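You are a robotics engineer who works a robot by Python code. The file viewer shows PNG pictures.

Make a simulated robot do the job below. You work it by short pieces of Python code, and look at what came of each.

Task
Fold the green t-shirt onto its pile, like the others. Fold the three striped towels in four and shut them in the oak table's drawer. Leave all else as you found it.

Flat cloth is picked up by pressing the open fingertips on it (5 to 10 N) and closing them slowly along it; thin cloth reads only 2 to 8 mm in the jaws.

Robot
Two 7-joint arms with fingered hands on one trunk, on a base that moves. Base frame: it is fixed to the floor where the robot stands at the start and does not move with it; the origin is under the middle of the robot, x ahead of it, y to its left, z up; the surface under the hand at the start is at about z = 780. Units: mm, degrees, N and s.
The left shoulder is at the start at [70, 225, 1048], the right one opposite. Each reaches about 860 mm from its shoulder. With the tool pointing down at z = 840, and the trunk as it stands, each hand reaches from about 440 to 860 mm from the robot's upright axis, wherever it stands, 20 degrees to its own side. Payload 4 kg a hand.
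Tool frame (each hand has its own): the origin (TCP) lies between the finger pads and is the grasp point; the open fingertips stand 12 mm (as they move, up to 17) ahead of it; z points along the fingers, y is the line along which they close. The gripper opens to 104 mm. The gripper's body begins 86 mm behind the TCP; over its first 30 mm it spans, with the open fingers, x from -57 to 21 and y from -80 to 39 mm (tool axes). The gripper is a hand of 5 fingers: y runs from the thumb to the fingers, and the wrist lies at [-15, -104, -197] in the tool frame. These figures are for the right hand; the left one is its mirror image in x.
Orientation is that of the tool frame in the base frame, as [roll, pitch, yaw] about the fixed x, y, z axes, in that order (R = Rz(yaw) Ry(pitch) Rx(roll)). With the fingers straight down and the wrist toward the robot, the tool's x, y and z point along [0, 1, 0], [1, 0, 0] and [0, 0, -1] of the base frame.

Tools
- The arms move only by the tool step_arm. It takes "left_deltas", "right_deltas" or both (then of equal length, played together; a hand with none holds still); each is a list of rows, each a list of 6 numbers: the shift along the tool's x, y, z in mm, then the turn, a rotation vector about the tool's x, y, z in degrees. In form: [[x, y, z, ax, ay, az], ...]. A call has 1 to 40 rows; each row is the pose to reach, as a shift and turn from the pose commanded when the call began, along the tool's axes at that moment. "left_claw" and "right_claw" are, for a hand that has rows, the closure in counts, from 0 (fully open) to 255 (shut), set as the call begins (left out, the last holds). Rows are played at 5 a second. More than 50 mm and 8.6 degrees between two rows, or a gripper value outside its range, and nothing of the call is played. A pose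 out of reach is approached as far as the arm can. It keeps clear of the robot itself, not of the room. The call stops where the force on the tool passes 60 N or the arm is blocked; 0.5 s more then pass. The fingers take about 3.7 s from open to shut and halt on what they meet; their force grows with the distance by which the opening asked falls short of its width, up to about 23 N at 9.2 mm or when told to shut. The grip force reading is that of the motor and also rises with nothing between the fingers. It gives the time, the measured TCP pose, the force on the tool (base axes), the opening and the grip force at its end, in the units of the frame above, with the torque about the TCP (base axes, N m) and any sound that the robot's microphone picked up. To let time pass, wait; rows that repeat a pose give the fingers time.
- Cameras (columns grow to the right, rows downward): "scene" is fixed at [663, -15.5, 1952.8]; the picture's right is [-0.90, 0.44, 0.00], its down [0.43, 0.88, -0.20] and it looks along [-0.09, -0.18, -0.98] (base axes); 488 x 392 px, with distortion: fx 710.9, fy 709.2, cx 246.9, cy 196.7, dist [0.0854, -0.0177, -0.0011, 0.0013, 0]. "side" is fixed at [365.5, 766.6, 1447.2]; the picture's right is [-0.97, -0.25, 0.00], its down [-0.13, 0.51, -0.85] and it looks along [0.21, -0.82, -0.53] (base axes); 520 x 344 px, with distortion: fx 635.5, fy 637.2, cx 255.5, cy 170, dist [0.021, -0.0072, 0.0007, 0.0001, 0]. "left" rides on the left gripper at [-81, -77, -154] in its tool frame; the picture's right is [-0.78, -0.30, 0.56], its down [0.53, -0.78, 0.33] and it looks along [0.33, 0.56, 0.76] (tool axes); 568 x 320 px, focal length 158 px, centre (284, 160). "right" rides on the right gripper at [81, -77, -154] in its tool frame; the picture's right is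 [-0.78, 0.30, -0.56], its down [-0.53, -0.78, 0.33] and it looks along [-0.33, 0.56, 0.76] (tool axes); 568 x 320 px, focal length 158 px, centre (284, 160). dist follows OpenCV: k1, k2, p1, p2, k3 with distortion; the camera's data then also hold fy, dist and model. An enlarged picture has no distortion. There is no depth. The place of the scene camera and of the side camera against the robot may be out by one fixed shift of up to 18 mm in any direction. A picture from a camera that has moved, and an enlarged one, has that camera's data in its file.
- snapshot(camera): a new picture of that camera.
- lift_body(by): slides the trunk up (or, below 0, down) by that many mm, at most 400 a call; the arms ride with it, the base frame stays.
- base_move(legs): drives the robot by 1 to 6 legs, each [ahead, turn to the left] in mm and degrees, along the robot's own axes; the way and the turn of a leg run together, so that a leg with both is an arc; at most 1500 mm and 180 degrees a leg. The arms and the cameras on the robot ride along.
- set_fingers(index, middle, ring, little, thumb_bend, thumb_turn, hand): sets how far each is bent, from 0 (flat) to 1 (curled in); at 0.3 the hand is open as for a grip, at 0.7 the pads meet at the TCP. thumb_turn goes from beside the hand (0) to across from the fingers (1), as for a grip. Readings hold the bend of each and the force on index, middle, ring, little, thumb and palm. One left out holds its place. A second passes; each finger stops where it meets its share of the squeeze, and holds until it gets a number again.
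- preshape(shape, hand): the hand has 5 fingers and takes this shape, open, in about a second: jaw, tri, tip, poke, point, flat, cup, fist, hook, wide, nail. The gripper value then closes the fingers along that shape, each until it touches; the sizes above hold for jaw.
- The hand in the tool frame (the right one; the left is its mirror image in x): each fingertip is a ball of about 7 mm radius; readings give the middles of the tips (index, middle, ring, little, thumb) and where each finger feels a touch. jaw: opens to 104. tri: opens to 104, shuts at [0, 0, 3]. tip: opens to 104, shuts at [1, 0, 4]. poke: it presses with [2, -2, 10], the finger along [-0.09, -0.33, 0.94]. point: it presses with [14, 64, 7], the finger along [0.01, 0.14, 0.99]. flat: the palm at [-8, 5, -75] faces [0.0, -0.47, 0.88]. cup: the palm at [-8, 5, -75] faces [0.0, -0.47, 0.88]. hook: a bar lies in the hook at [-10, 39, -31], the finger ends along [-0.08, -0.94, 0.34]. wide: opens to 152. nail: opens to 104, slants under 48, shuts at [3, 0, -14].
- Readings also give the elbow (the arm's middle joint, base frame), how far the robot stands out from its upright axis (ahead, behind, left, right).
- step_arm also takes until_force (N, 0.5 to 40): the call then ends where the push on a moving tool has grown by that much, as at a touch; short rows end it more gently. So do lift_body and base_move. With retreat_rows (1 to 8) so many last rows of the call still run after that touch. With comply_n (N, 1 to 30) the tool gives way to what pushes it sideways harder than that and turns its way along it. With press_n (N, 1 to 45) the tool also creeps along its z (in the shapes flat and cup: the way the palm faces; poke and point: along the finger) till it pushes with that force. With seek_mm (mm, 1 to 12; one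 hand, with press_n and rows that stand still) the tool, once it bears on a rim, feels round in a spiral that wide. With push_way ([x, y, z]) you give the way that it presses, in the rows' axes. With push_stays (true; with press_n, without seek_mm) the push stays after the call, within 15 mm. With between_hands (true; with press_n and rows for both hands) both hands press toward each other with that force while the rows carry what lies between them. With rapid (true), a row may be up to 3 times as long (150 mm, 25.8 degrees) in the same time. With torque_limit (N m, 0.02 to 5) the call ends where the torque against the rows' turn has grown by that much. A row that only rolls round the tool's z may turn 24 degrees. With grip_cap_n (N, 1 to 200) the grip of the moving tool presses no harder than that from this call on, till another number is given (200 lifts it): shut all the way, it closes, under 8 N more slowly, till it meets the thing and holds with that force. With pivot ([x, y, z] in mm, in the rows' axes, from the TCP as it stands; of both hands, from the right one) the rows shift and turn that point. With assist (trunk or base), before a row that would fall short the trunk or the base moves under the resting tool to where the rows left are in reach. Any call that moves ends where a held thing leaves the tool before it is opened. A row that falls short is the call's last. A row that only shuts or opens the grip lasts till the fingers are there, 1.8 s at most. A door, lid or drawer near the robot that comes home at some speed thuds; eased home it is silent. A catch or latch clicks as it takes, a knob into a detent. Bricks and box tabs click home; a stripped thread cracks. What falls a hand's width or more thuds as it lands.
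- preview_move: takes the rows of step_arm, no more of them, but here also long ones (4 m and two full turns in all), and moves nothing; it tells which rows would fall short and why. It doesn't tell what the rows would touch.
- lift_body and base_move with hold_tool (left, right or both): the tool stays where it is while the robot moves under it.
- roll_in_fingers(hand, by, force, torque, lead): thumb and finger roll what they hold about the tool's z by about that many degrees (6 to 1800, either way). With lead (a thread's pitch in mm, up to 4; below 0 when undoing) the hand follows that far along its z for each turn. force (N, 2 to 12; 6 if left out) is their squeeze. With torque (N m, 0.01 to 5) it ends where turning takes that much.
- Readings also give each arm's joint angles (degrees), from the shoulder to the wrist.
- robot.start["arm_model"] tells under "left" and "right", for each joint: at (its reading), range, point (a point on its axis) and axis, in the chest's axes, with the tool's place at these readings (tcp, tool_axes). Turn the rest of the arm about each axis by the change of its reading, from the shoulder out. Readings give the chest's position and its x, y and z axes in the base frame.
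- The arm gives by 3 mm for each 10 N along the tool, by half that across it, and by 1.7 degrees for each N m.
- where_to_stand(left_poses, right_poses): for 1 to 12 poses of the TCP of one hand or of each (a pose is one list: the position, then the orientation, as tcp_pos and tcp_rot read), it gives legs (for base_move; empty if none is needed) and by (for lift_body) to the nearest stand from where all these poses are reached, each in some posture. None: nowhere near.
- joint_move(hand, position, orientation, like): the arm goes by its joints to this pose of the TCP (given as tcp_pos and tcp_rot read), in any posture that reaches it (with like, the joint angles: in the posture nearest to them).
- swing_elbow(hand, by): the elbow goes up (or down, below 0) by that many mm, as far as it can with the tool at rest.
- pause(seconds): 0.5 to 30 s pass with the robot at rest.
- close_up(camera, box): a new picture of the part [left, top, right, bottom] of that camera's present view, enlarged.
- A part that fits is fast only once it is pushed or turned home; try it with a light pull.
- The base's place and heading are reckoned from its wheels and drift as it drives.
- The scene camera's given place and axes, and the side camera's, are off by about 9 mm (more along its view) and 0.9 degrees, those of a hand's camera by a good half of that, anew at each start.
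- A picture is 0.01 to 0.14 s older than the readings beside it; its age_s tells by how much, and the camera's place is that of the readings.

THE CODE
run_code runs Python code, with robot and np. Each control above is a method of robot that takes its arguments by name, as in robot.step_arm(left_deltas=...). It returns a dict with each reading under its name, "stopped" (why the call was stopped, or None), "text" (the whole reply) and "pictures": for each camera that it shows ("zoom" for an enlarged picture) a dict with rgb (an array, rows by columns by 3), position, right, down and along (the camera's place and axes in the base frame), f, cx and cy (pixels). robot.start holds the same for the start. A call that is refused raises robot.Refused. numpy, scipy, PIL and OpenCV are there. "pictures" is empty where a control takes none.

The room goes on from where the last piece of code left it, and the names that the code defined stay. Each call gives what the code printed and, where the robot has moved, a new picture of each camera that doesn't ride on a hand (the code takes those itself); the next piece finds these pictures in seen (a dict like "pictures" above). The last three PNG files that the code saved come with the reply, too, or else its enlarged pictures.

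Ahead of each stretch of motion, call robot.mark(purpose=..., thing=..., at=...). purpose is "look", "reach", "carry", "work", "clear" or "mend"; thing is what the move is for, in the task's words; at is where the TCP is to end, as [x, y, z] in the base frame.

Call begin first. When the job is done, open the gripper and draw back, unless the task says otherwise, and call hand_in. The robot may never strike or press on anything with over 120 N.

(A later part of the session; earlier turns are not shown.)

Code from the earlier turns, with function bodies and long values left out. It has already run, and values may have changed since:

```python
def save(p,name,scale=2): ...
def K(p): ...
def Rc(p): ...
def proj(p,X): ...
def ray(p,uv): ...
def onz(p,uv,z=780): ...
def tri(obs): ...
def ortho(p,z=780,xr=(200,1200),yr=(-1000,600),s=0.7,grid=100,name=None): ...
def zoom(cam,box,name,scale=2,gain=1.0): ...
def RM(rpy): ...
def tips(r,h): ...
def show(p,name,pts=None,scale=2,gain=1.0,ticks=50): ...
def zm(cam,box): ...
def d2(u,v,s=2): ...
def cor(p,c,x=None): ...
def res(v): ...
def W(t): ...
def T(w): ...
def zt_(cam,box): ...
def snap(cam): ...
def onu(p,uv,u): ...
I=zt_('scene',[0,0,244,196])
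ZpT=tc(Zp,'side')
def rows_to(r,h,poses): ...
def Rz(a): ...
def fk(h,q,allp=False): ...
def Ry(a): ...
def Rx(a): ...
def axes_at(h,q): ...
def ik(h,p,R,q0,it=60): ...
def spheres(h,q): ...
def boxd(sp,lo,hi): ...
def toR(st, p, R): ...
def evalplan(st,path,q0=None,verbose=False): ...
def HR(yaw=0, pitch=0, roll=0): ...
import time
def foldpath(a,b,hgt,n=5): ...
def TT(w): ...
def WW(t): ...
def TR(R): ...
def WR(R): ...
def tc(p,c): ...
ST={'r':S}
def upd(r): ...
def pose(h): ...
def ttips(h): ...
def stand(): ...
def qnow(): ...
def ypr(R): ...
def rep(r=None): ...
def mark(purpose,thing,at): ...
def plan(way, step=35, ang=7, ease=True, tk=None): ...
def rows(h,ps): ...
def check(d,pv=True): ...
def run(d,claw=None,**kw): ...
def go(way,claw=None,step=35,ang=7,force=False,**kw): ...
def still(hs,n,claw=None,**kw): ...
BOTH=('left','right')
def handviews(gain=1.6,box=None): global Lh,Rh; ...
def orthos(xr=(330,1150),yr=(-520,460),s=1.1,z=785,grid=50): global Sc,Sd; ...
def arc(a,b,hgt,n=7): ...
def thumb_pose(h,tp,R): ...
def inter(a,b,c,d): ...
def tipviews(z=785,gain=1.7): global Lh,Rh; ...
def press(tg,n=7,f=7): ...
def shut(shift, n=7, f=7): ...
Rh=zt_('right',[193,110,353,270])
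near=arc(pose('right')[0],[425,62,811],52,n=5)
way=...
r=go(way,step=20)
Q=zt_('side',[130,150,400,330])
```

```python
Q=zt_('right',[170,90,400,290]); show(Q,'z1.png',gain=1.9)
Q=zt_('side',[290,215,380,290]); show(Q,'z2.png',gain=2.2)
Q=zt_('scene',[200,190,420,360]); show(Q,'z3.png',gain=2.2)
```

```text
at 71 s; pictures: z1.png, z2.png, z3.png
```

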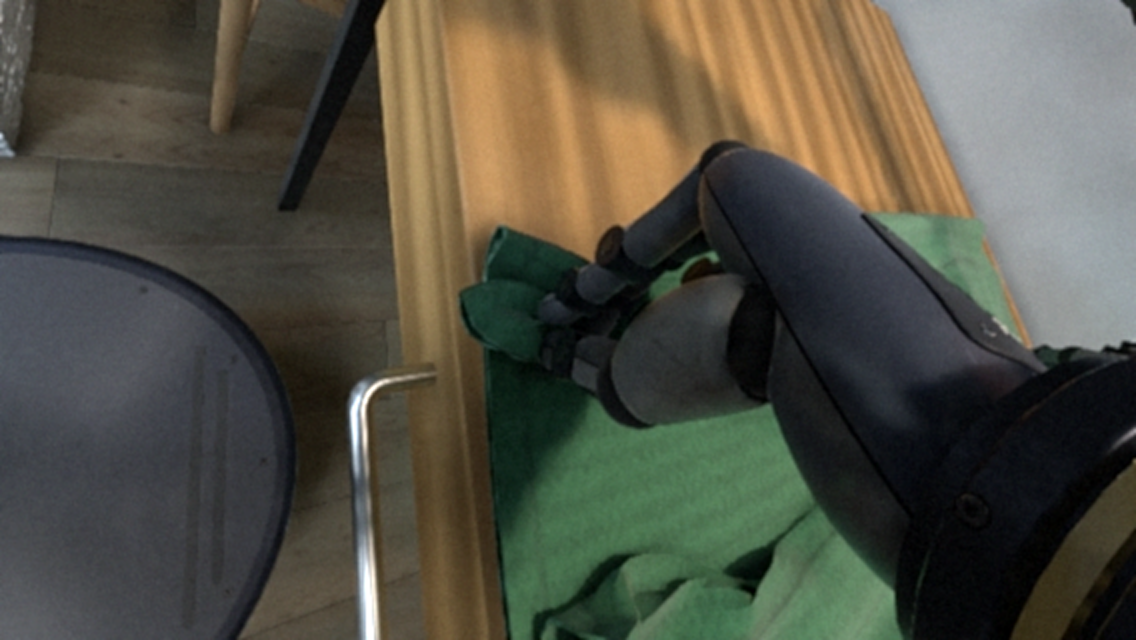

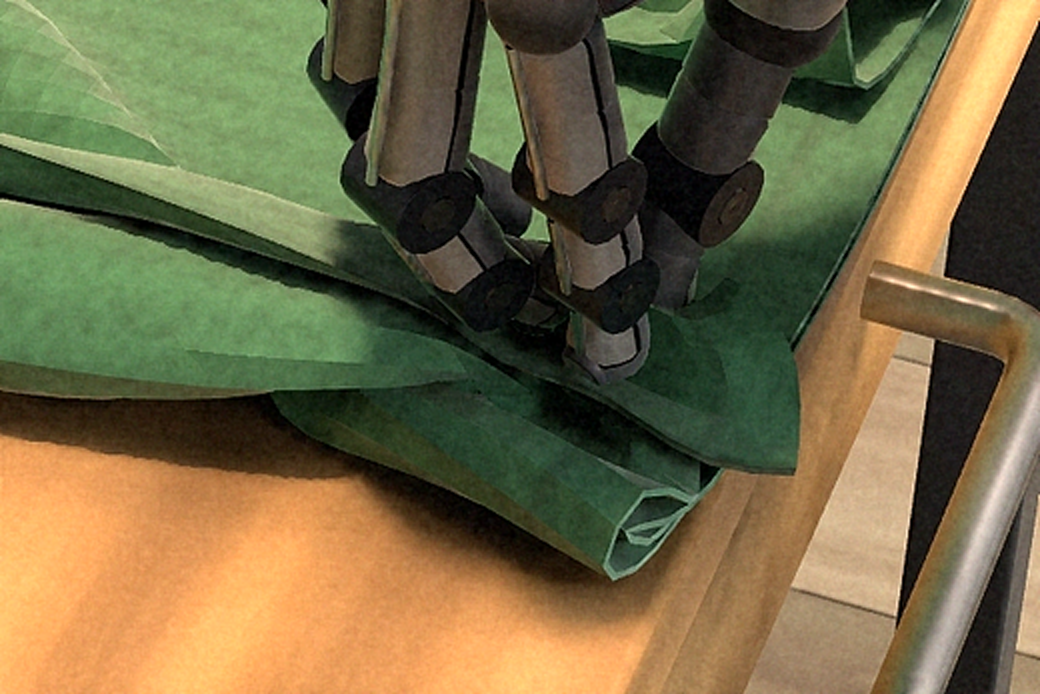

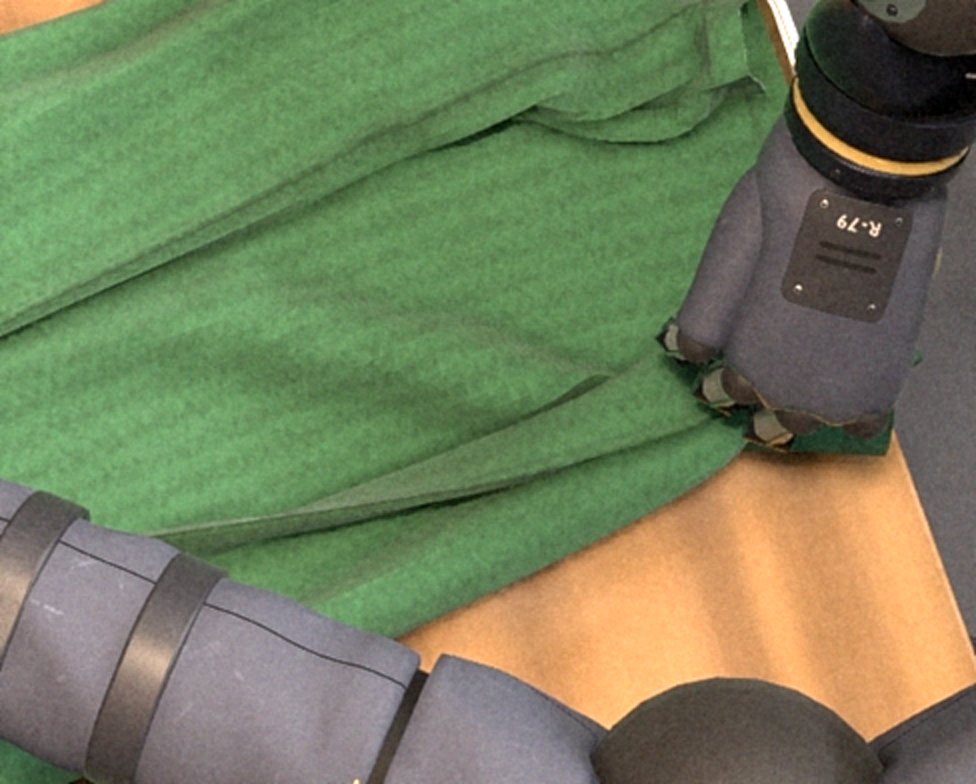

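```python
mark('clear','green t-shirt',pose('right')[0])
r=still(BOTH,8,claw={'left':120,'right':150}); rep(r)
Q=zt_('side',[60,120,200,215]); show(Q,'z1.png',ttips('left')[[0,4]],gain=1.9)
Q2=zt_('side',[260,205,390,290]); show(Q2,'z2.png',ttips('right'),gain=2.2)
Q3=zt_('right',[170,90,400,290]); show(Q3,'z3.png',gain=1.9)
print(ttips('left'),ttips('right'))
```

```text
t 73.5 stopped None stand [ 145.8   12.1   -0.4 1100.2]
left [925.2 -21.9 813.9] [-56.7  -0.   35.7] F [0.4, 0.3, 0.0] w 55.6 g 0.1 ff [0.0, 0.0, 0.0, 0.0, 0.0, 0.0] elb [ 535.7  195.2 1020. ]
right [424.4  60.9 808.2] [57.2  0.6 -0.1] F [-2.1, 1.1, -0.3] w 42.0 g 0.2 ff [0.0, 0.1, 0.0, 0.0, 0.0, 0.0] elb [ 479.7 -322.4  937. ]
[[946.6 -49.9 811. ]
 [906.1 -30.4 857.2]
 [912.  -22.5 873.2]
 [915.1 -19.7 885.7]
 [907.5   9.5 811.6]] [[435.3  88.9 803.8]
 [448.9  77.8 804.2]
 [463.3  70.9 808.6]
 [477.2  63.5 820.9]
 [407.9  35.6 805.1]]
at 74 s; pictures: scene, side, z1.png, z2.png, z3.png
```

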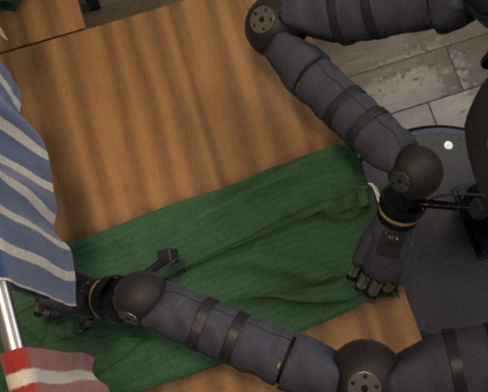

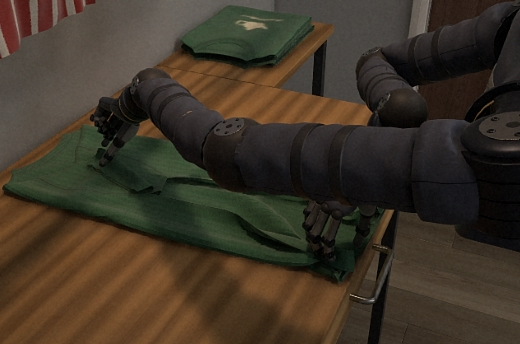

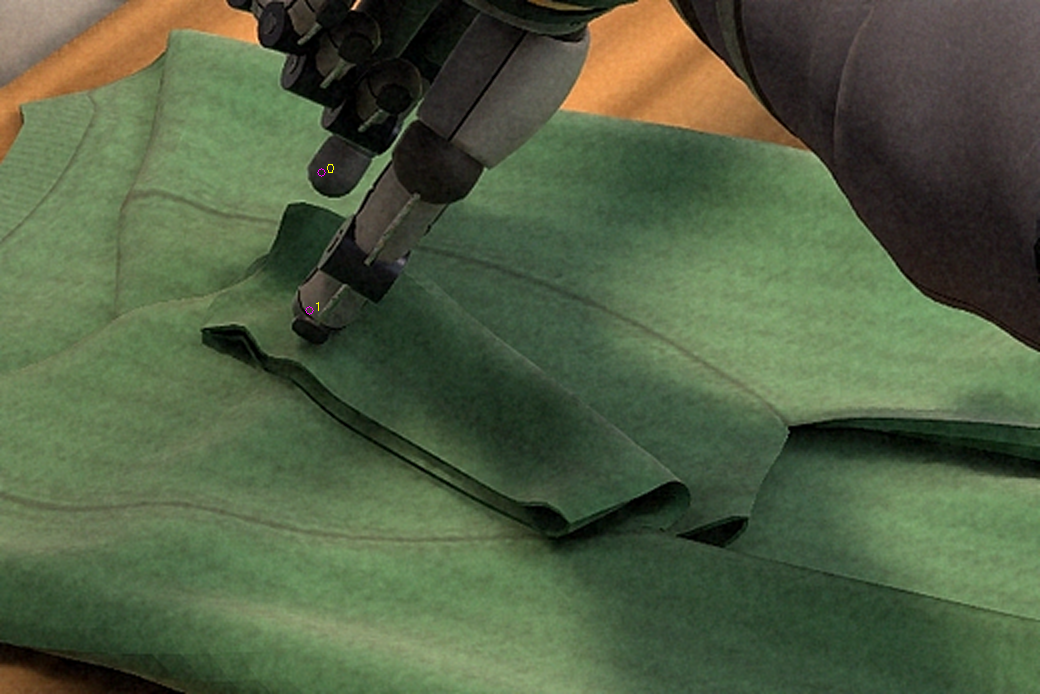

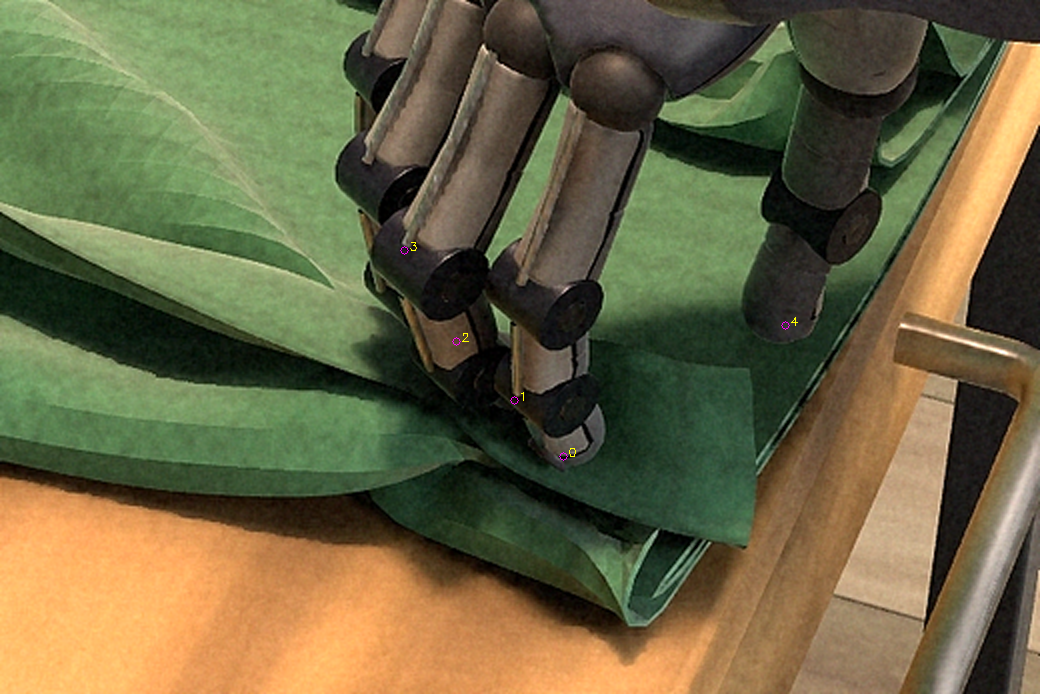

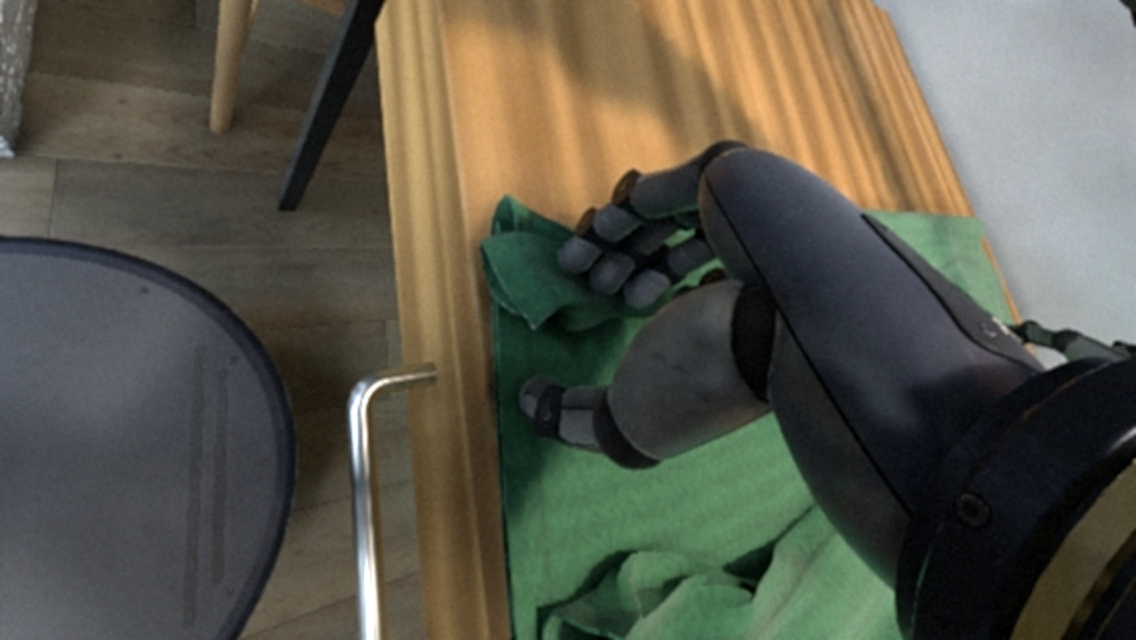

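```python
mark('work','green t-shirt',[860,-95,812])
Rs=HR(-57,14,30)
way={'left':[thumb_pose('left',p,Rs) for p in ([890,32,812],[882,34,800],[868,-10,801],[855,-50,800],[848,-75,802])]+[([860,-90,850],HR(-50,14,20))],
     'right':[([424,52,806],HR(60,-2)),([425,35,805],HR(66,-4)),([427,5,803],HR(74,-5)),([430,-25,802],HR(80,-5)),([436,-45,806],HR(82,-4)),([500,-90,850],HR(70,0))]}
d=plan(way,18); ok=check(d)
if ok:
    r=run(d); rep(r); orthos(); Q=zt_('side',[0,100,400,344]); show(Q,'z1.png',gain=1.6)
```

```text
rows 16 err,jm,aa,body,towel,wall,table [  0.9   3.  110.5  18.6  86.9 149.6  51.2]
['every row is in reach']
t 77.2 stopped None stand [ 145.9   12.    -0.4 1099.7]
left [859.9 -89.7 850.5] [-50.3  14.1  20. ] F [0.1, 1.3, 0.0] w 55.6 g 0.1 ff [0.0, 0.0, 0.0, 0.1, 0.0, 0.0] elb [532.3 235.1 998. ]
right [499.9 -90.4 849.5] [69.9  0.2  0.1] F [-4.6, 1.3, -0.9] w 41.8 g 0.3 ff [0.0, 0.1, 0.1, 0.0, 0.1, 0.0] elb [ 385.4 -490.7 1045. ]
at 77 s; pictures: scene, side, o1.png, o2.png, z1.png
```

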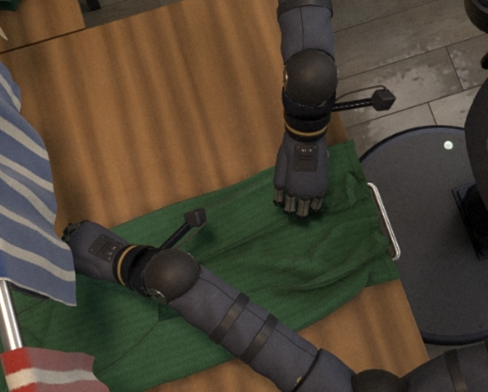

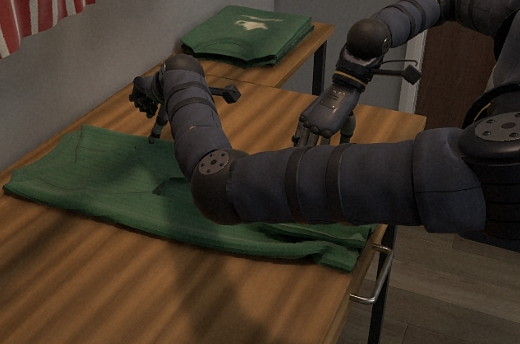

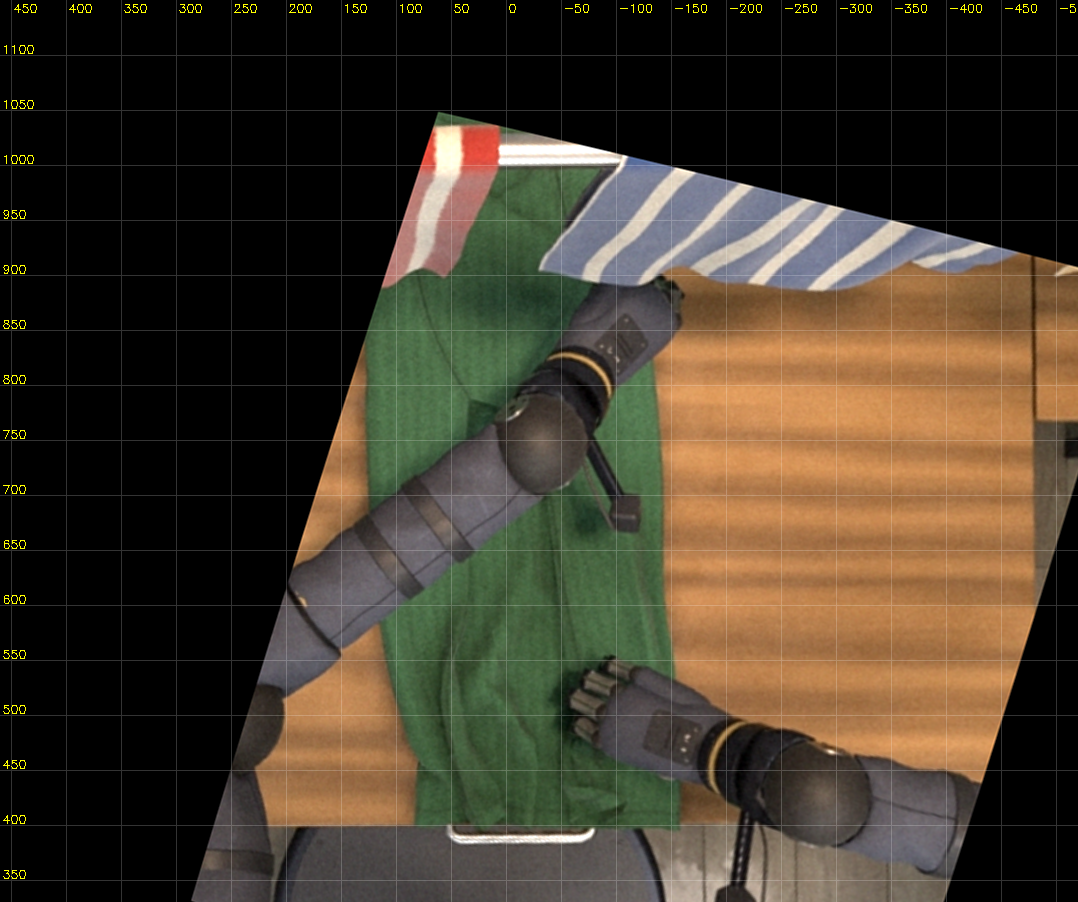

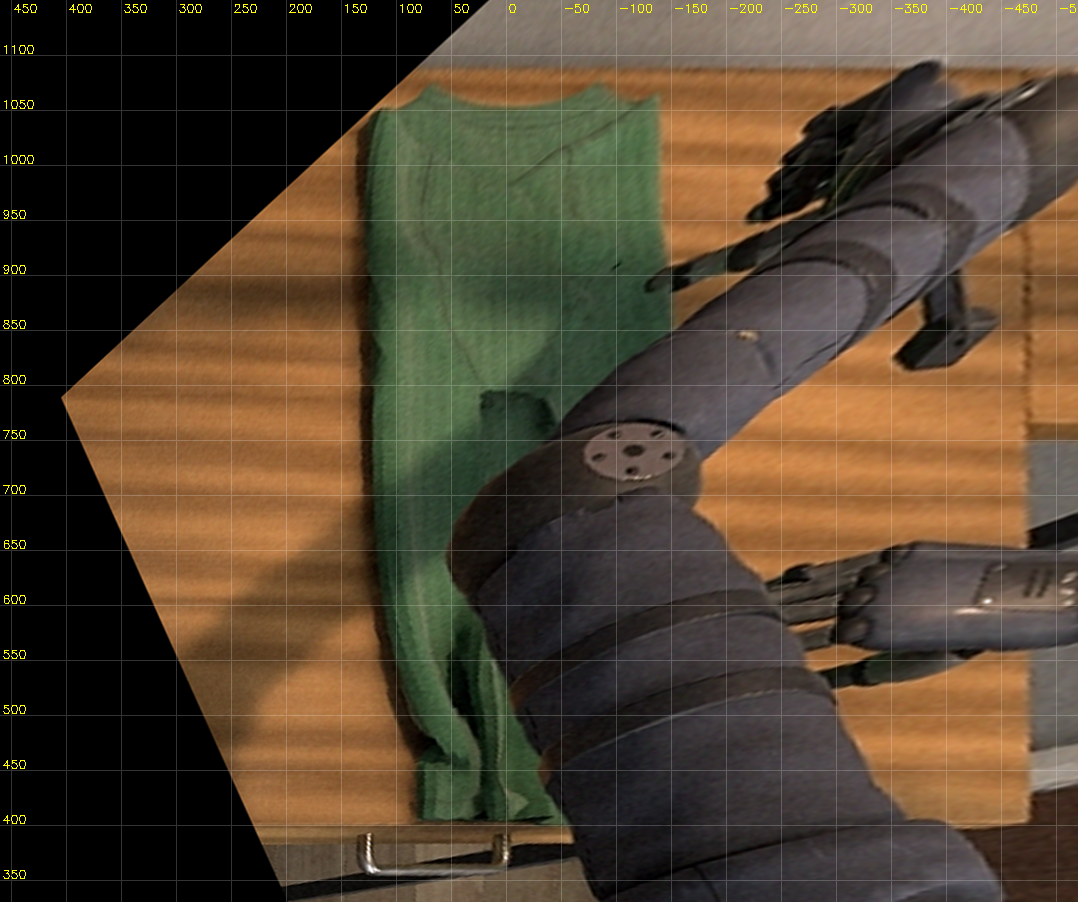

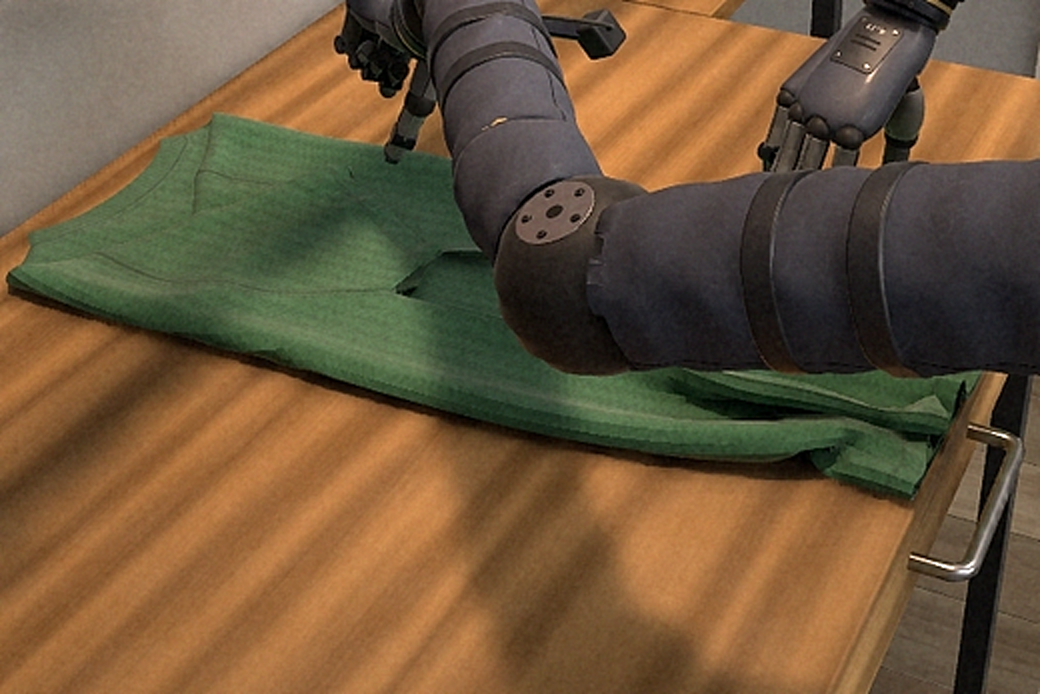

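```python
Q=zt_('scene',[200,130,420,340]); show(Q,'z1.png',gain=2.2)
Q2=zt_('side',[280,200,440,344]); show(Q2,'z2.png',gain=2.2)
Rh=snap('right'); show(Rh,'z3.png',gain=1.8)
```

```text
at 77 s; pictures: z1.png, z2.png, z3.png
```

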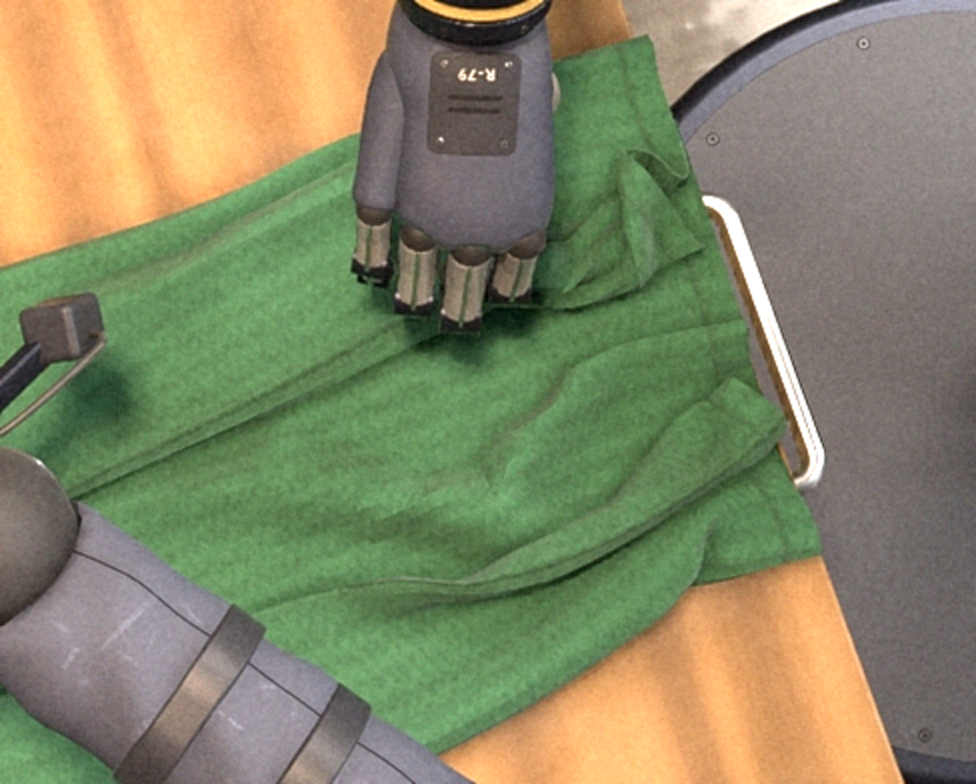

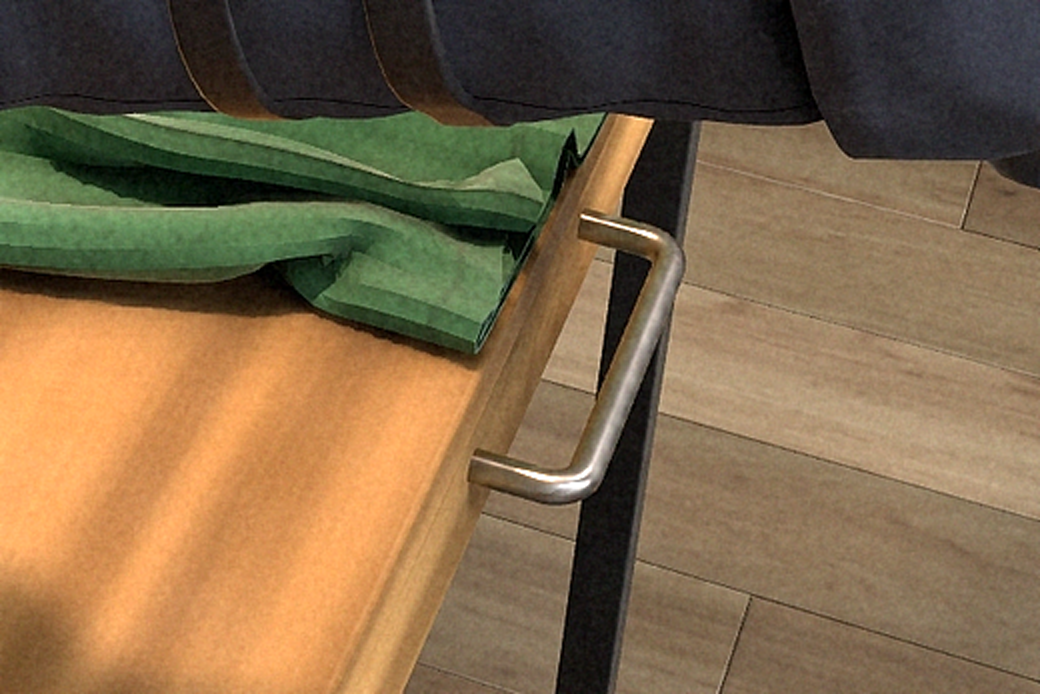

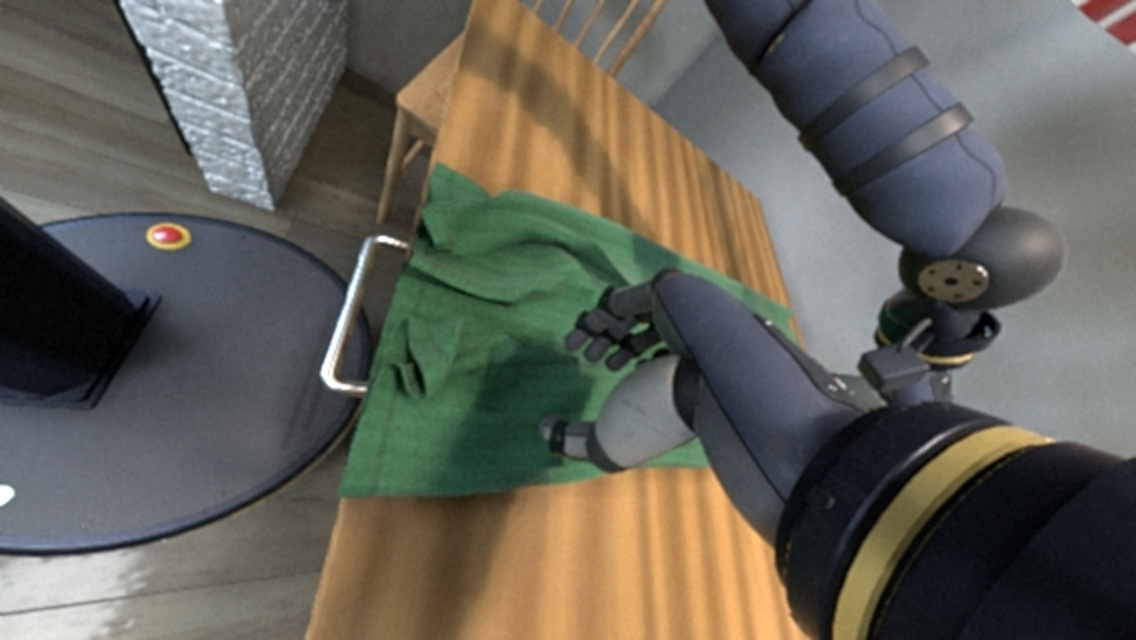

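```python
Lh=snap('left'); p,R=pose('left')
def cam_at(P0,h,pn,Rn):
    p,R=pose(h); q=dict(P0); M=Rn@R.T
    q['position']=np.array(pn)+M@(P0['position']-p)
    for k in('right','down','along'): q[k]=M@P0[k]
    return q
old=cam_at(Lh,'left',[431.8,-235.3,808.5],HR(-45,0.9,0.2))
print('main leg foot',onz(old,d2(757,360),0),onz(old,d2(773,362),0))
print('right wall base',onz(old,d2(745,122),0),onz(old,d2(790,112),0),onz(old,d2(1130,40),0))
print('main leg side',onu(Q2,d2(562,690),430),onu(Q2,d2(632,690),410))
print('side leg near', onu(I,d2(355,20),800),onu(I,d2(385,10),785))
print('side leg far',onu(ZpT,d2(845,400),815),onu(ZpT,d2(905,400),790))
print('handle',tri([(Q,d2(722,203)),(Q2,d2(672,245))]),tri([(Q,d2(815,478)),(Q2,d2(580,490))]))
LEGS=np.array([[435,-450],[800,-510],[800,-915],[1055,-450]])
res_=[]
t0=time.time()
def laypath(pl,pr,pit=55):
    vs=[(-900,1160),(-800,1030),(-690,920),(-590,850)]
    return {'left':[([1030,v,z],HR(-90+pl,pit)) for v,z in vs],'right':[([830,v,z],HR(-90+pr,pit)) for v,z in vs]}
for u,v in [(300,-740),(380,-780),(460,-780),(460,-860),(300,-860)]:
  for hd in (-30,-10,10):
    for pl,pr in [(30,50),(45,45),(45,70),(60,75),(60,90)]:
        e=evalplan((u,v,hd,1130),laypath(pl,pr)); res_.append(((u,v,hd,pl,pr),e))
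for k,e in res_:
    if e[0]<5 and e[2]>0: print(k,e,np.linalg.norm(LEGS-k[:2],axis=1).min().round())
print(time.time()-t0)
```

```text
main leg foot [ 459.8 -448.     0. ] [ 423.6 -451.8    0. ]
right wall base [  679.8 -1288.9     0. ] [  546.2 -1291.1     0. ] [  -49.5 -1291.1     0. ]
main leg side [ 430.  -313.3  224.2] [ 410.  -420.2  125.6]
side leg near [ 800.  -836.7  197.1] [ 785.  -880.6  117.2]
side leg far [ 815.  -923.3  653.7] [ 790.  -955.1  645.7]
handle (array([373.5, -84.6, 713.5]), [0.9264221325118394, 0.9264221325117111]) (array([372.9,  49.6, 710.6]), [1.2239133448977575, 1.2239133448978503])
5.010534286499023
at 77 s; pictures: none, as the robot has not moved
```

```python
res_.sort(key=lambda x:x[1][0]-min(x[1][2],0))
for k,e in res_[:12]: print(k,e)
k=res_[0][0]; evalplan((*k[:3],1130),laypath(*k[3:]),verbose=True)
```

```text
(300, -860, 10, 60, 90) [  0.1   3.8 -11.7  74.4  53.9  45.8  -5.2]
(300, -740, -10, 60, 90) [  0.5   8.3 -11.7  64.   12.6  45.8  -5.2]
(300, -740, 10, 45, 70) [ 28.4   3.   30.7 112.1  18.8  41.7   6.3]
(300, -740, 10, 60, 75) [ 16.4   3.  -20.2  59.4  49.2  45.8  -5.2]
(380, -780, -10, 60, 90) [ 19.4   3.  -21.2  46.6   0.1  45.8  -5.2]
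(460, -780, -30, 60, 90) [ 23.4   3.  -21.1 -34.4 -55.   26.1  -5.1]
(300, -740, -10, 60, 75) [ 36.7   3.  -11.3  71.8  12.6  45.8  -5.2]
(300, -740, 10, 60, 90) [ 35.7   3.  -13.7  99.7  49.2  45.8  -5.2]
(300, -860, 10, 60, 75) [ 40.5   3.  -12.4  90.5  53.9  45.8  -5.2]
(300, -740, -10, 45, 70) [ 60.3   3.   34.7  67.3 -13.8  41.7   6.3]
(380, -780, -10, 60, 75) [ 55.8   3.  -11.3  46.1   0.1  45.8  -5.2]
(380, -780, 10, 45, 70) [ 72.3   3.   15.8  57.3 -17.3  41.7   6.3]
[  0.   4. -12. 114.  63.  46. 206.] {'left': array([ 76.,   2., -56.,  72.,  23., -30.,  37.]), 'right': array([  68.,   29.,  -54.,  140.,  -10., -111.,   56.])}
[  0.   8. -12. 132.  54.  46. 150.] {'left': array([ 62.,  17., -58.,  78.,  22., -15.,  35.]), 'right': array([  55.,   17.,  -74.,  125.,  -35., -107.,   67.])}
[  0.  16. -12. 109. 125.  46.  63.] {'left': array([ 58.,  28., -66.,  69.,  26.,   7.,  35.]), 'right': array([ 47.,   1., -83.,  97., -46., -99.,  80.])}
[  0.   5. -12.  74. 176.  46.  -5.] {'left': array([ 59.,  30., -77.,  50.,  26.,  29.,  42.]), 'right': array([ 44., -18., -85.,  64., -50., -91.,  93.])}
at 77 s; pictures: none, as the robot has not moved
```

```python
def GR(sy,al,be): return Rz(sy)@Ry(be)@Rz(al)@HR(0,90)
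def lay1(h,al,be0,be1):
    vs=[(-900,1160),(-800,1030),(-690,920),(-590,850)]
    return [([1030 if h=='left' else 830,v,z],GR(-90,al,b)) for (v,z),b in zip(vs,np.linspace(be0,be1,4))]
t0=time.time(); out=[]
for st in [(u,v,hd,cz) for u,v in [(300,-740),(380,-790),(300,-860),(200,-650)] for hd in (-40,-20,0) for cz in (1130,)]:
    best={}
    for h in BOTH:
        best[h]=[]
        for al in (15,30,45,60,75):
            for b0,b1 in ((90,70),(70,50),(50,35)):
                e=evalplan(st,{h:lay1(h,al,b0,b1)})
                if e[0]<3 and e[3]>0 and e[4]>-10 and e[5]>5 and e[6]>0: best[h].append((al,b0,b1))
    for a in best['left']:
        for b in best['right']:
            e=evalplan(st,{'left':lay1('left',*a),'right':lay1('right',*b)})
            if e[2]>0: out.append((st,a,b,e))
    print(st,len(best['left']),len(best['right']))
print(time.time()-t0)
out.sort(key=lambda o:o[1][0]+0.5*o[2][0])
for o in out[:25]: print(*o)
```

```text
(300, -740, -40, 1130) 0 0
(300, -740, -20, 1130) 0 0
(300, -740, 0, 1130) 0 0
(380, -790, -40, 1130) 0 0
(380, -790, -20, 1130) 0 0
(380, -790, 0, 1130) 0 0
(300, -860, -40, 1130) 0 0
(300, -860, -20, 1130) 0 0
(300, -860, 0, 1130) 0 0
(200, -650, -40, 1130) 0 0
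(200, -650, -20, 1130) 0 0
(200, -650, 0, 1130) 0 0
12.631728887557983
at 77 s; pictures: none, as the robot has not moved
```

```python
for st in [(300,-780,-10,1130),(380,-790,-30,1130)]:
  for h in BOTH:
    for al in (30,60,80):
      for b in ((80,60),(50,35)):
        print(st,h,al,b,evalplan(st,{h:lay1(h,al,*b)}))
evalplan((300,-780,-10,1130),{'left':lay1('left',45,70,50)},verbose=True)
evalplan((300,-780,-10,1130),{'right':lay1('right',60,70,50)},verbose=True)
print(GR(0,0,0),GR(0,0,90))
```

```text
(300, -780, -10, 1130) left 30 (80, 60) [   0.1   31.3 1000.   179.   -40.3   47.5   36.1]
(300, -780, -10, 1130) left 30 (50, 35) [   0.1   30.2 1000.   184.9  -31.9   47.5  -10.8]
(300, -780, -10, 1130) left 60 (80, 60) [   0.1   44.7 1000.   200.9   -1.8   62.2  -26. ]
(300, -780, -10, 1130) left 60 (50, 35) [   0.3   50.1 1000.   204.9  -15.1   62.1  -29.2]
(300, -780, -10, 1130) left 80 (80, 60) [   0.1   46.8 1000.   170.     1.8   70.   -43.2]
(300, -780, -10, 1130) left 80 (50, 35) [   0.1   28.8 1000.   186.9   21.3   70.   -55. ]
(300, -780, -10, 1130) right 30 (80, 60) [ 153.4    3.  1000.    93.4   46.7  182.8   12.8]
(300, -780, -10, 1130) right 30 (50, 35) [ 175.7    3.  1000.    65.    55.9  230.3   17.2]
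(300, -780, -10, 1130) right 60 (80, 60) [ 116.     3.  1000.    78.7   75.1  121.1    9.3]
(300, -780, -10, 1130) right 60 (50, 35) [ 119.     3.  1000.    65.    79.6  219.8   32.7]
(300, -780, -10, 1130) right 80 (80, 60) [ 116.7    3.  1000.    60.2  138.   215.6  -12. ]
(300, -780, -10, 1130) right 80 (50, 35) [  82.6    3.  1000.    60.4  139.9  167.2    9.6]
(380, -790, -30, 1130) left 30 (80, 60) [   9.3    3.  1000.   241.3  -40.7   47.4   44.9]
(380, -790, -30, 1130) left 30 (50, 35) [   0.2   23.4 1000.   215.   -30.7   47.5  -10.8]
(380, -790, -30, 1130) left 60 (80, 60) [   0.1   16.  1000.   252.7  -48.    62.1  -26. ]
(380, -790, -30, 1130) left 60 (50, 35) [   0.3   18.3 1000.   249.5  -32.9   62.2  -29.2]
(380, -790, -30, 1130) left 80 (80, 60) [   0.4   13.  1000.   222.6  -46.4   70.   -43. ]
(380, -790, -30, 1130) left 80 (50, 35) [   0.    17.3 1000.   222.1   -8.5   70.   -55. ]
(380, -790, -30, 1130) right 30 (80, 60) [ 209.1    3.  1000.    52.    68.4  176.4   23.9]
(380, -790, -30, 1130) right 30 (50, 35) [ 222.8    3.  1000.    20.4   59.2  186.1   76.9]
(380, -790, -30, 1130) right 60 (80, 60) [ 209.9    3.  1000.   -35.6  104.3  122.2   36.1]
(380, -790, -30, 1130) right 60 (50, 35) [ 196.5    3.  1000.   -33.8  103.1  179.3   30. ]
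(380, -790, -30, 1130) right 80 (80, 60) [ 182.9    3.  1000.     0.1  160.4   54.2   21.8]
(380, -790, -30, 1130) right 80 (50, 35) [ 138.8    3.  1000.   -25.6  140.   138.6   -2.2]
[   0.   43. 1000.  198.  -13.   55.  238.] {'left': array([ 86.,  20., -57.,  72.,  70., -48., -40.])}
[   0.   59. 1000.  217.  -17.   55.  165.] {'left': array([ 66.,  37., -54.,  85.,  79., -32., -52.])}
[   0.   49. 1000.  213.   91.   55.   65.] {'left': array([ 43.,  44., -38.,  80., 115., -31., -97.])}
[   0.   34. 1000.  199.  176.   55.  -16.] {'left': array([  31.,   39.,  -19.,   63.,  130.,  -50., -122.])}
[  34.    3. 1000.  124.   90.  154.  334.] {'right': array([ 129.,    5., -108.,  107.,   61., -112.,  169.])}
[  62.    3. 1000.  114.   51.  231.  211.] {'right': array([ 117.,  -20., -118.,   86.,   62., -112.,  169.])}
[  47.    3. 1000.   64.  143.  235.   69.] {'right': array([  39.,  -20.,  -82.,   75.,  -58., -112.,  127.])}
[ 122.    3. 1000.   61.  204.  236.   40.] {'right': array([  38.,  -20.,  -91.,   72.,  -53., -112.,  129.])}
[[ 0.  0.  1.]
 [ 1. -0. -0.]
 [ 0.  1. -0.]] [[ 0.  1.  0.]
 [ 1. -0. -0.]
 [ 0.  0. -1.]]
at 77 s; pictures: none, as the robot has not moved
```

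```python
def lay2(h,ps,p0,p1):
    vs=[(-930,1130),(-810,1010),(-700,915),(-590,858)]
    return [([1032 if h=='left' else 828,v,z],HR(-90+ps,b)) for (v,z),b in zip(vs,np.linspace(p0,p1,4))]
t0=time.time(); out=[]
for st in [(u,v,hd,cz) for u,v in [(270,-720),(330,-770),(400,-800)] for hd in (-25,-10,5) for cz in (1150,)]:
    best={}
    for h in BOTH:
        best[h]=[]
        for ps in ((30,45) if h=='left' else (60,75,90)):
            for b0,b1 in ((55,45),(45,30),(25,20)):
                e=evalplan(st,{h:lay2(h,ps,b0,b1)})
                if e[0]<3 and e[3]>0 and e[4]>-10 and e[5]>5 and e[6]>0: best[h].append((ps,b0,b1))
    for a in best['left']:
        for b in best['right']:
            e=evalplan(st,{'left':lay2('left',*a),'right':lay2('right',*b)})
            if e[2]>0: out.append((st,a,b,e))
    print(st,best)
print(time.time()-t0)
out.sort(key=lambda o:o[1][0]+o[2][0])
for o in out[:25]: print(*o)
```

```text
(270, -720, -25, 1150) {'left': [(45, 55, 45), (45, 45, 30)], 'right': []}
(270, -720, -10, 1150) {'left': [(30, 55, 45), (30, 45, 30), (45, 55, 45), (45, 45, 30)], 'right': [(90, 55, 45), (90, 45, 30), (90, 25, 20)]}
(270, -720, 5, 1150) {'left': [(45, 55, 45)], 'right': [(60, 55, 45), (60, 45, 30), (60, 25, 20), (75, 55, 45), (75, 45, 30), (75, 25, 20), (90, 45, 30), (90, 25, 20)]}
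(330, -770, -25, 1150) {'left': [(45, 55, 45), (45, 45, 30)], 'right': []}
(330, -770, -10, 1150) {'left': [(45, 55, 45), (45, 45, 30)], 'right': [(90, 55, 45), (90, 45, 30)]}
(330, -770, 5, 1150) {'left': [(30, 55, 45), (30, 45, 30), (45, 55, 45), (45, 45, 30)], 'right': [(75, 25, 20), (90, 25, 20)]}
(400, -800, -25, 1150) {'left': [(30, 55, 45), (45, 55, 45)], 'right': []}
(400, -800, -10, 1150) {'left': [(30, 55, 45), (45, 55, 45), (45, 45, 30)], 'right': []}
(400, -800, 5, 1150) {'left': [(45, 55, 45), (45, 45, 30)], 'right': []}
3.4749951362609863
(270, -720, 5, 1150) (45, 55, 45) (60, 55, 45) [ 0.3  3.  21.  62.9 13.1 35.4 39. ]
(330, -770, 5, 1150) (30, 45, 30) (75, 25, 20) [  0.1   3.8   0.5 129.9  -0.8  20.   60.1]
(270, -720, -10, 1150) (30, 55, 45) (90, 55, 45) [ 0.1  6.8 47.7 58.2 -5.1 33.  39. ]
(270, -720, -10, 1150) (30, 55, 45) (90, 45, 30) [ 0.3  7.2 37.1 70.2 -5.1 33.  39. ]
(270, -720, -10, 1150) (30, 55, 45) (90, 25, 20) [ 0.1  7.9 38.3 91.5 -5.1 33.  39. ]
(270, -720, -10, 1150) (30, 45, 30) (90, 55, 45) [ 0.1  6.8 65.2 58.2  1.2 24.1 44.5]
(270, -720, -10, 1150) (30, 45, 30) (90, 45, 30) [ 0.3  7.2 47.4 70.2  1.2 24.1 60.1]
(270, -720, -10, 1150) (30, 45, 30) (90, 25, 20) [ 0.1  7.9 41.  91.5  1.2 24.1 60.1]
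(270, -720, 5, 1150) (45, 55, 45) (75, 55, 45) [ 0.3  3.8 32.1 70.9 13.1 35.4 39. ]
(270, -720, 5, 1150) (45, 55, 45) (75, 45, 30) [ 0.3  6.  23.  81.7 13.1 35.4 39. ]
(270, -720, 5, 1150) (45, 55, 45) (75, 25, 20) [  0.3   3.   12.5 136.8  13.1  35.4  39. ]
(330, -770, 5, 1150) (30, 55, 45) (90, 25, 20) [  0.2   3.1  20.8 121.3  -5.   29.3  39. ]
(330, -770, 5, 1150) (30, 45, 30) (90, 25, 20) [  0.1   3.1  25.1 121.3  -0.8  24.1  60.1]
(330, -770, 5, 1150) (45, 55, 45) (75, 25, 20) [  0.1   3.8  21.8 129.9  10.6  20.   39. ]
(330, -770, 5, 1150) (45, 45, 30) (75, 25, 20) [  0.4   3.8  14.9 129.9   3.6  20.   60.1]
(270, -720, -10, 1150) (45, 55, 45) (90, 55, 45) [ 0.1  6.8 33.9 58.2 11.8 35.4 39. ]
(270, -720, -10, 1150) (45, 55, 45) (90, 45, 30) [ 0.3  7.2 27.2 70.2 11.8 35.4 39. ]
(270, -720, -10, 1150) (45, 55, 45) (90, 25, 20) [ 0.1  7.9 21.5 91.5 11.8 35.4 39. ]
(270, -720, -10, 1150) (45, 45, 30) (90, 55, 45) [ 0.2  6.8 36.5 58.2  3.9 28.9 44.5]
(270, -720, -10, 1150) (45, 45, 30) (90, 45, 30) [ 0.3  7.2 27.1 70.2  3.9 28.9 60.1]
(270, -720, -10, 1150) (45, 45, 30) (90, 25, 20) [ 0.2  7.9 18.1 91.5  3.9 28.9 60.1]
(270, -720, 5, 1150) (45, 55, 45) (90, 45, 30) [ 0.3  4.5 27.2 85.5 13.1 35.4 39. ]
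(270, -720, 5, 1150) (45, 55, 45) (90, 25, 20) [  0.3   6.5  21.5 110.4  13.1  35.4  39. ]
(330, -770, -10, 1150) (45, 55, 45) (90, 55, 45) [ 0.   3.3 33.9 52.8  9.5 35.4 39. ]
(330, -770, -10, 1150) (45, 55, 45) (90, 45, 30) [ 0.5  3.  27.5 77.7  9.5 35.4 39. ]
at 77 s; pictures: none, as the robot has not moved
```

```python
mark('reach','green t-shirt',[460,35,810])
r=upd(robot.preshape(shape='jaw',hand='left'))
RlD=HR(-68,25); RrD=HR(68,25)
off=np.array([0,-29,3.])
def tp2(tp,R): return (np.array(tp,float)-R@off,R)
way={'left':[([680,10,870],HR(-58,18,8)),tp2([470,60,835],RlD),tp2([449,62,803],RlD)],'right':[([490,-100,848],HR(70,8)),tp2([458,-135,825],RrD),tp2([449,-135,800],RrD)]}
r=go(way,claw=150)
print(ttips('left')[4],ttips('right')[4])
tipviews(z=790)
```

```text
rows 15 err,jm,aa,body,towel,wall,table [ 11.1   3.   77.5  58.7  92.5 221.8  66.5]
['every row is in reach']
t 81.6 stopped None stand [ 145.7   12.1   -0.4 1101.1]
left [458.1  36.9 817.6] [-67.7  25.    0.3] F [0.9, 0.5, 1.0] w 42.8 g 0.1 ff [0.0, 0.0, 0.0, 0.1, 0.0, 0.0] elb [323.1 507.2 943. ]
right [ 457.9 -111.4  815.4] [67.9 25.   0.1] F [-3.4, 0.0, -1.5] w 41.8 g 0.1 ff [0.1, 0.0, 0.0, 0.1, 0.0, 0.1] elb [ 265.3 -537.5 1059. ]
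[448.6  60.2 803. ] [ 448.6 -135.2  800.4]
at 82 s; pictures: scene, side, z1.png, z2.png
```

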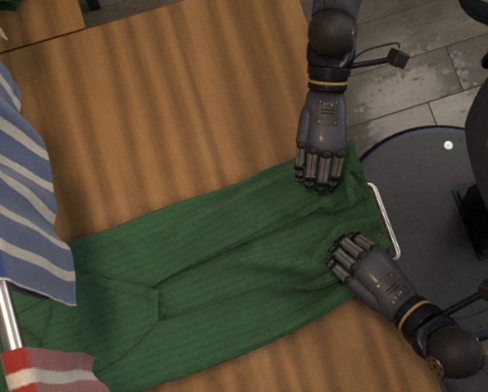

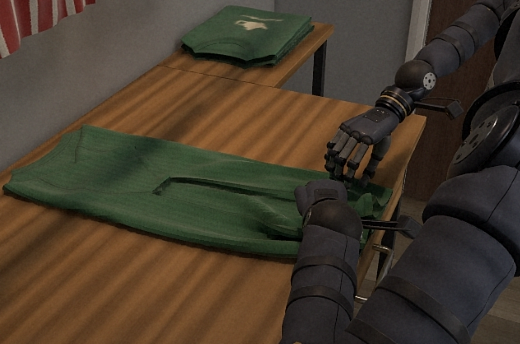

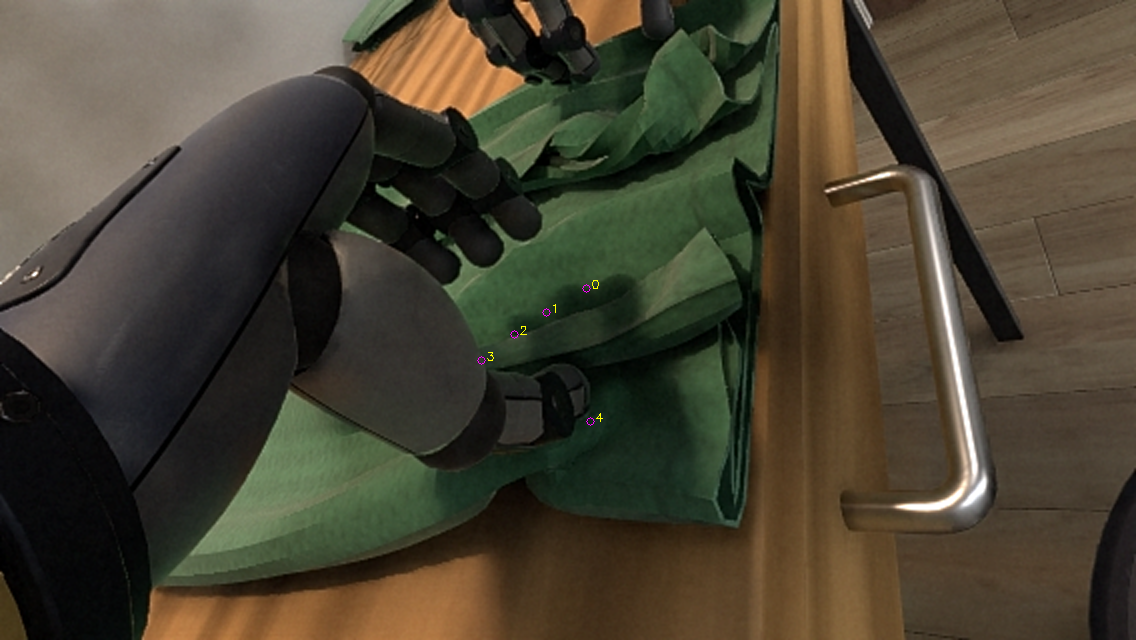

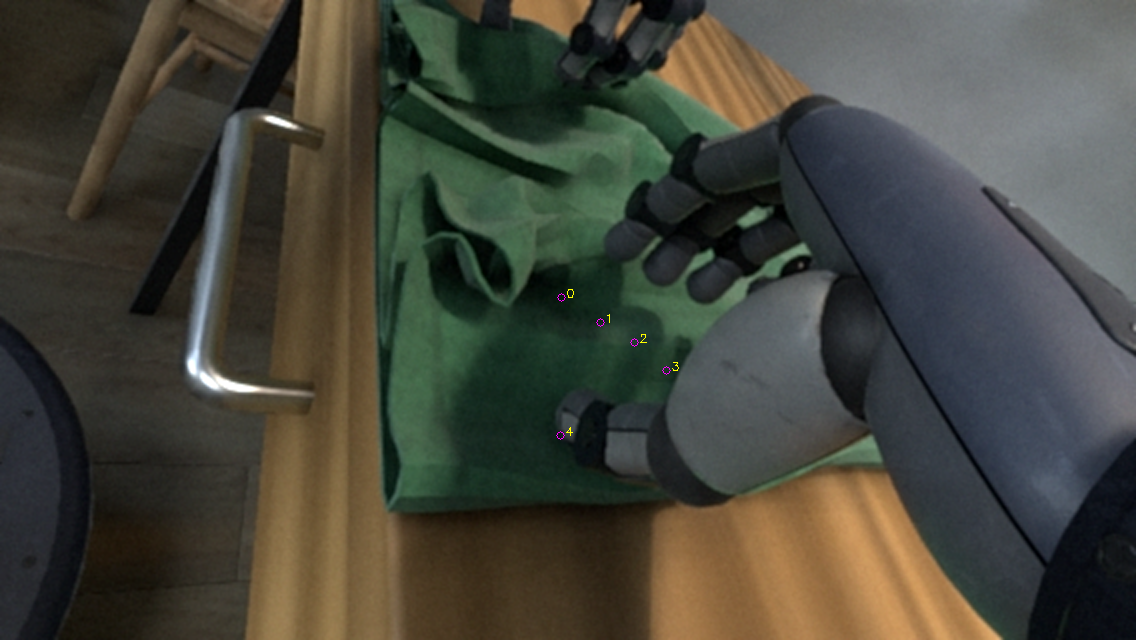

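```python
mark('work','green t-shirt',[420,57,808])
pw=[0,float(-np.sin(np.radians(25))),float(np.cos(np.radians(25)))]
L=[tp2([449,62,793],RlD)]*4+[tp2([449-38*a,62+20*a,793],RlD) for a in (0.12,0.3,0.5,0.7,0.88,1)]
R_=[tp2([449,-135,792],RrD)]*4+[tp2([449-36*a,-135-2*a,792],RrD) for a in (0.12,0.3,0.5,0.7,0.88,1)]
d={'left':L,'right':R_}
if check(d):
    r=run(d,press_n=5,push_way=pw); rep(r); print(ttips('left')[4],ttips('right')[4])
    orthos(); Lh=zt_('left',[215,110,375,270]); show(Lh,'z1.png',gain=1.7)
```

```text
rows 10 err,jm,aa,body,towel,wall,table [ 24.6   3.   95.2  57.9 383.9 589.8  46.7]
['left hand would fall short: row 7, 8, 9, 10 (row 7: joint 4 at its end (1 is at the shoulder); short by 5.0 mm and 0.0 degrees; the last pose is in reach with the trunk moved by 50.0 mm; with assist the robot looks for a place from which the rows are in reach)']
at 82 s; pictures: scene, side
```

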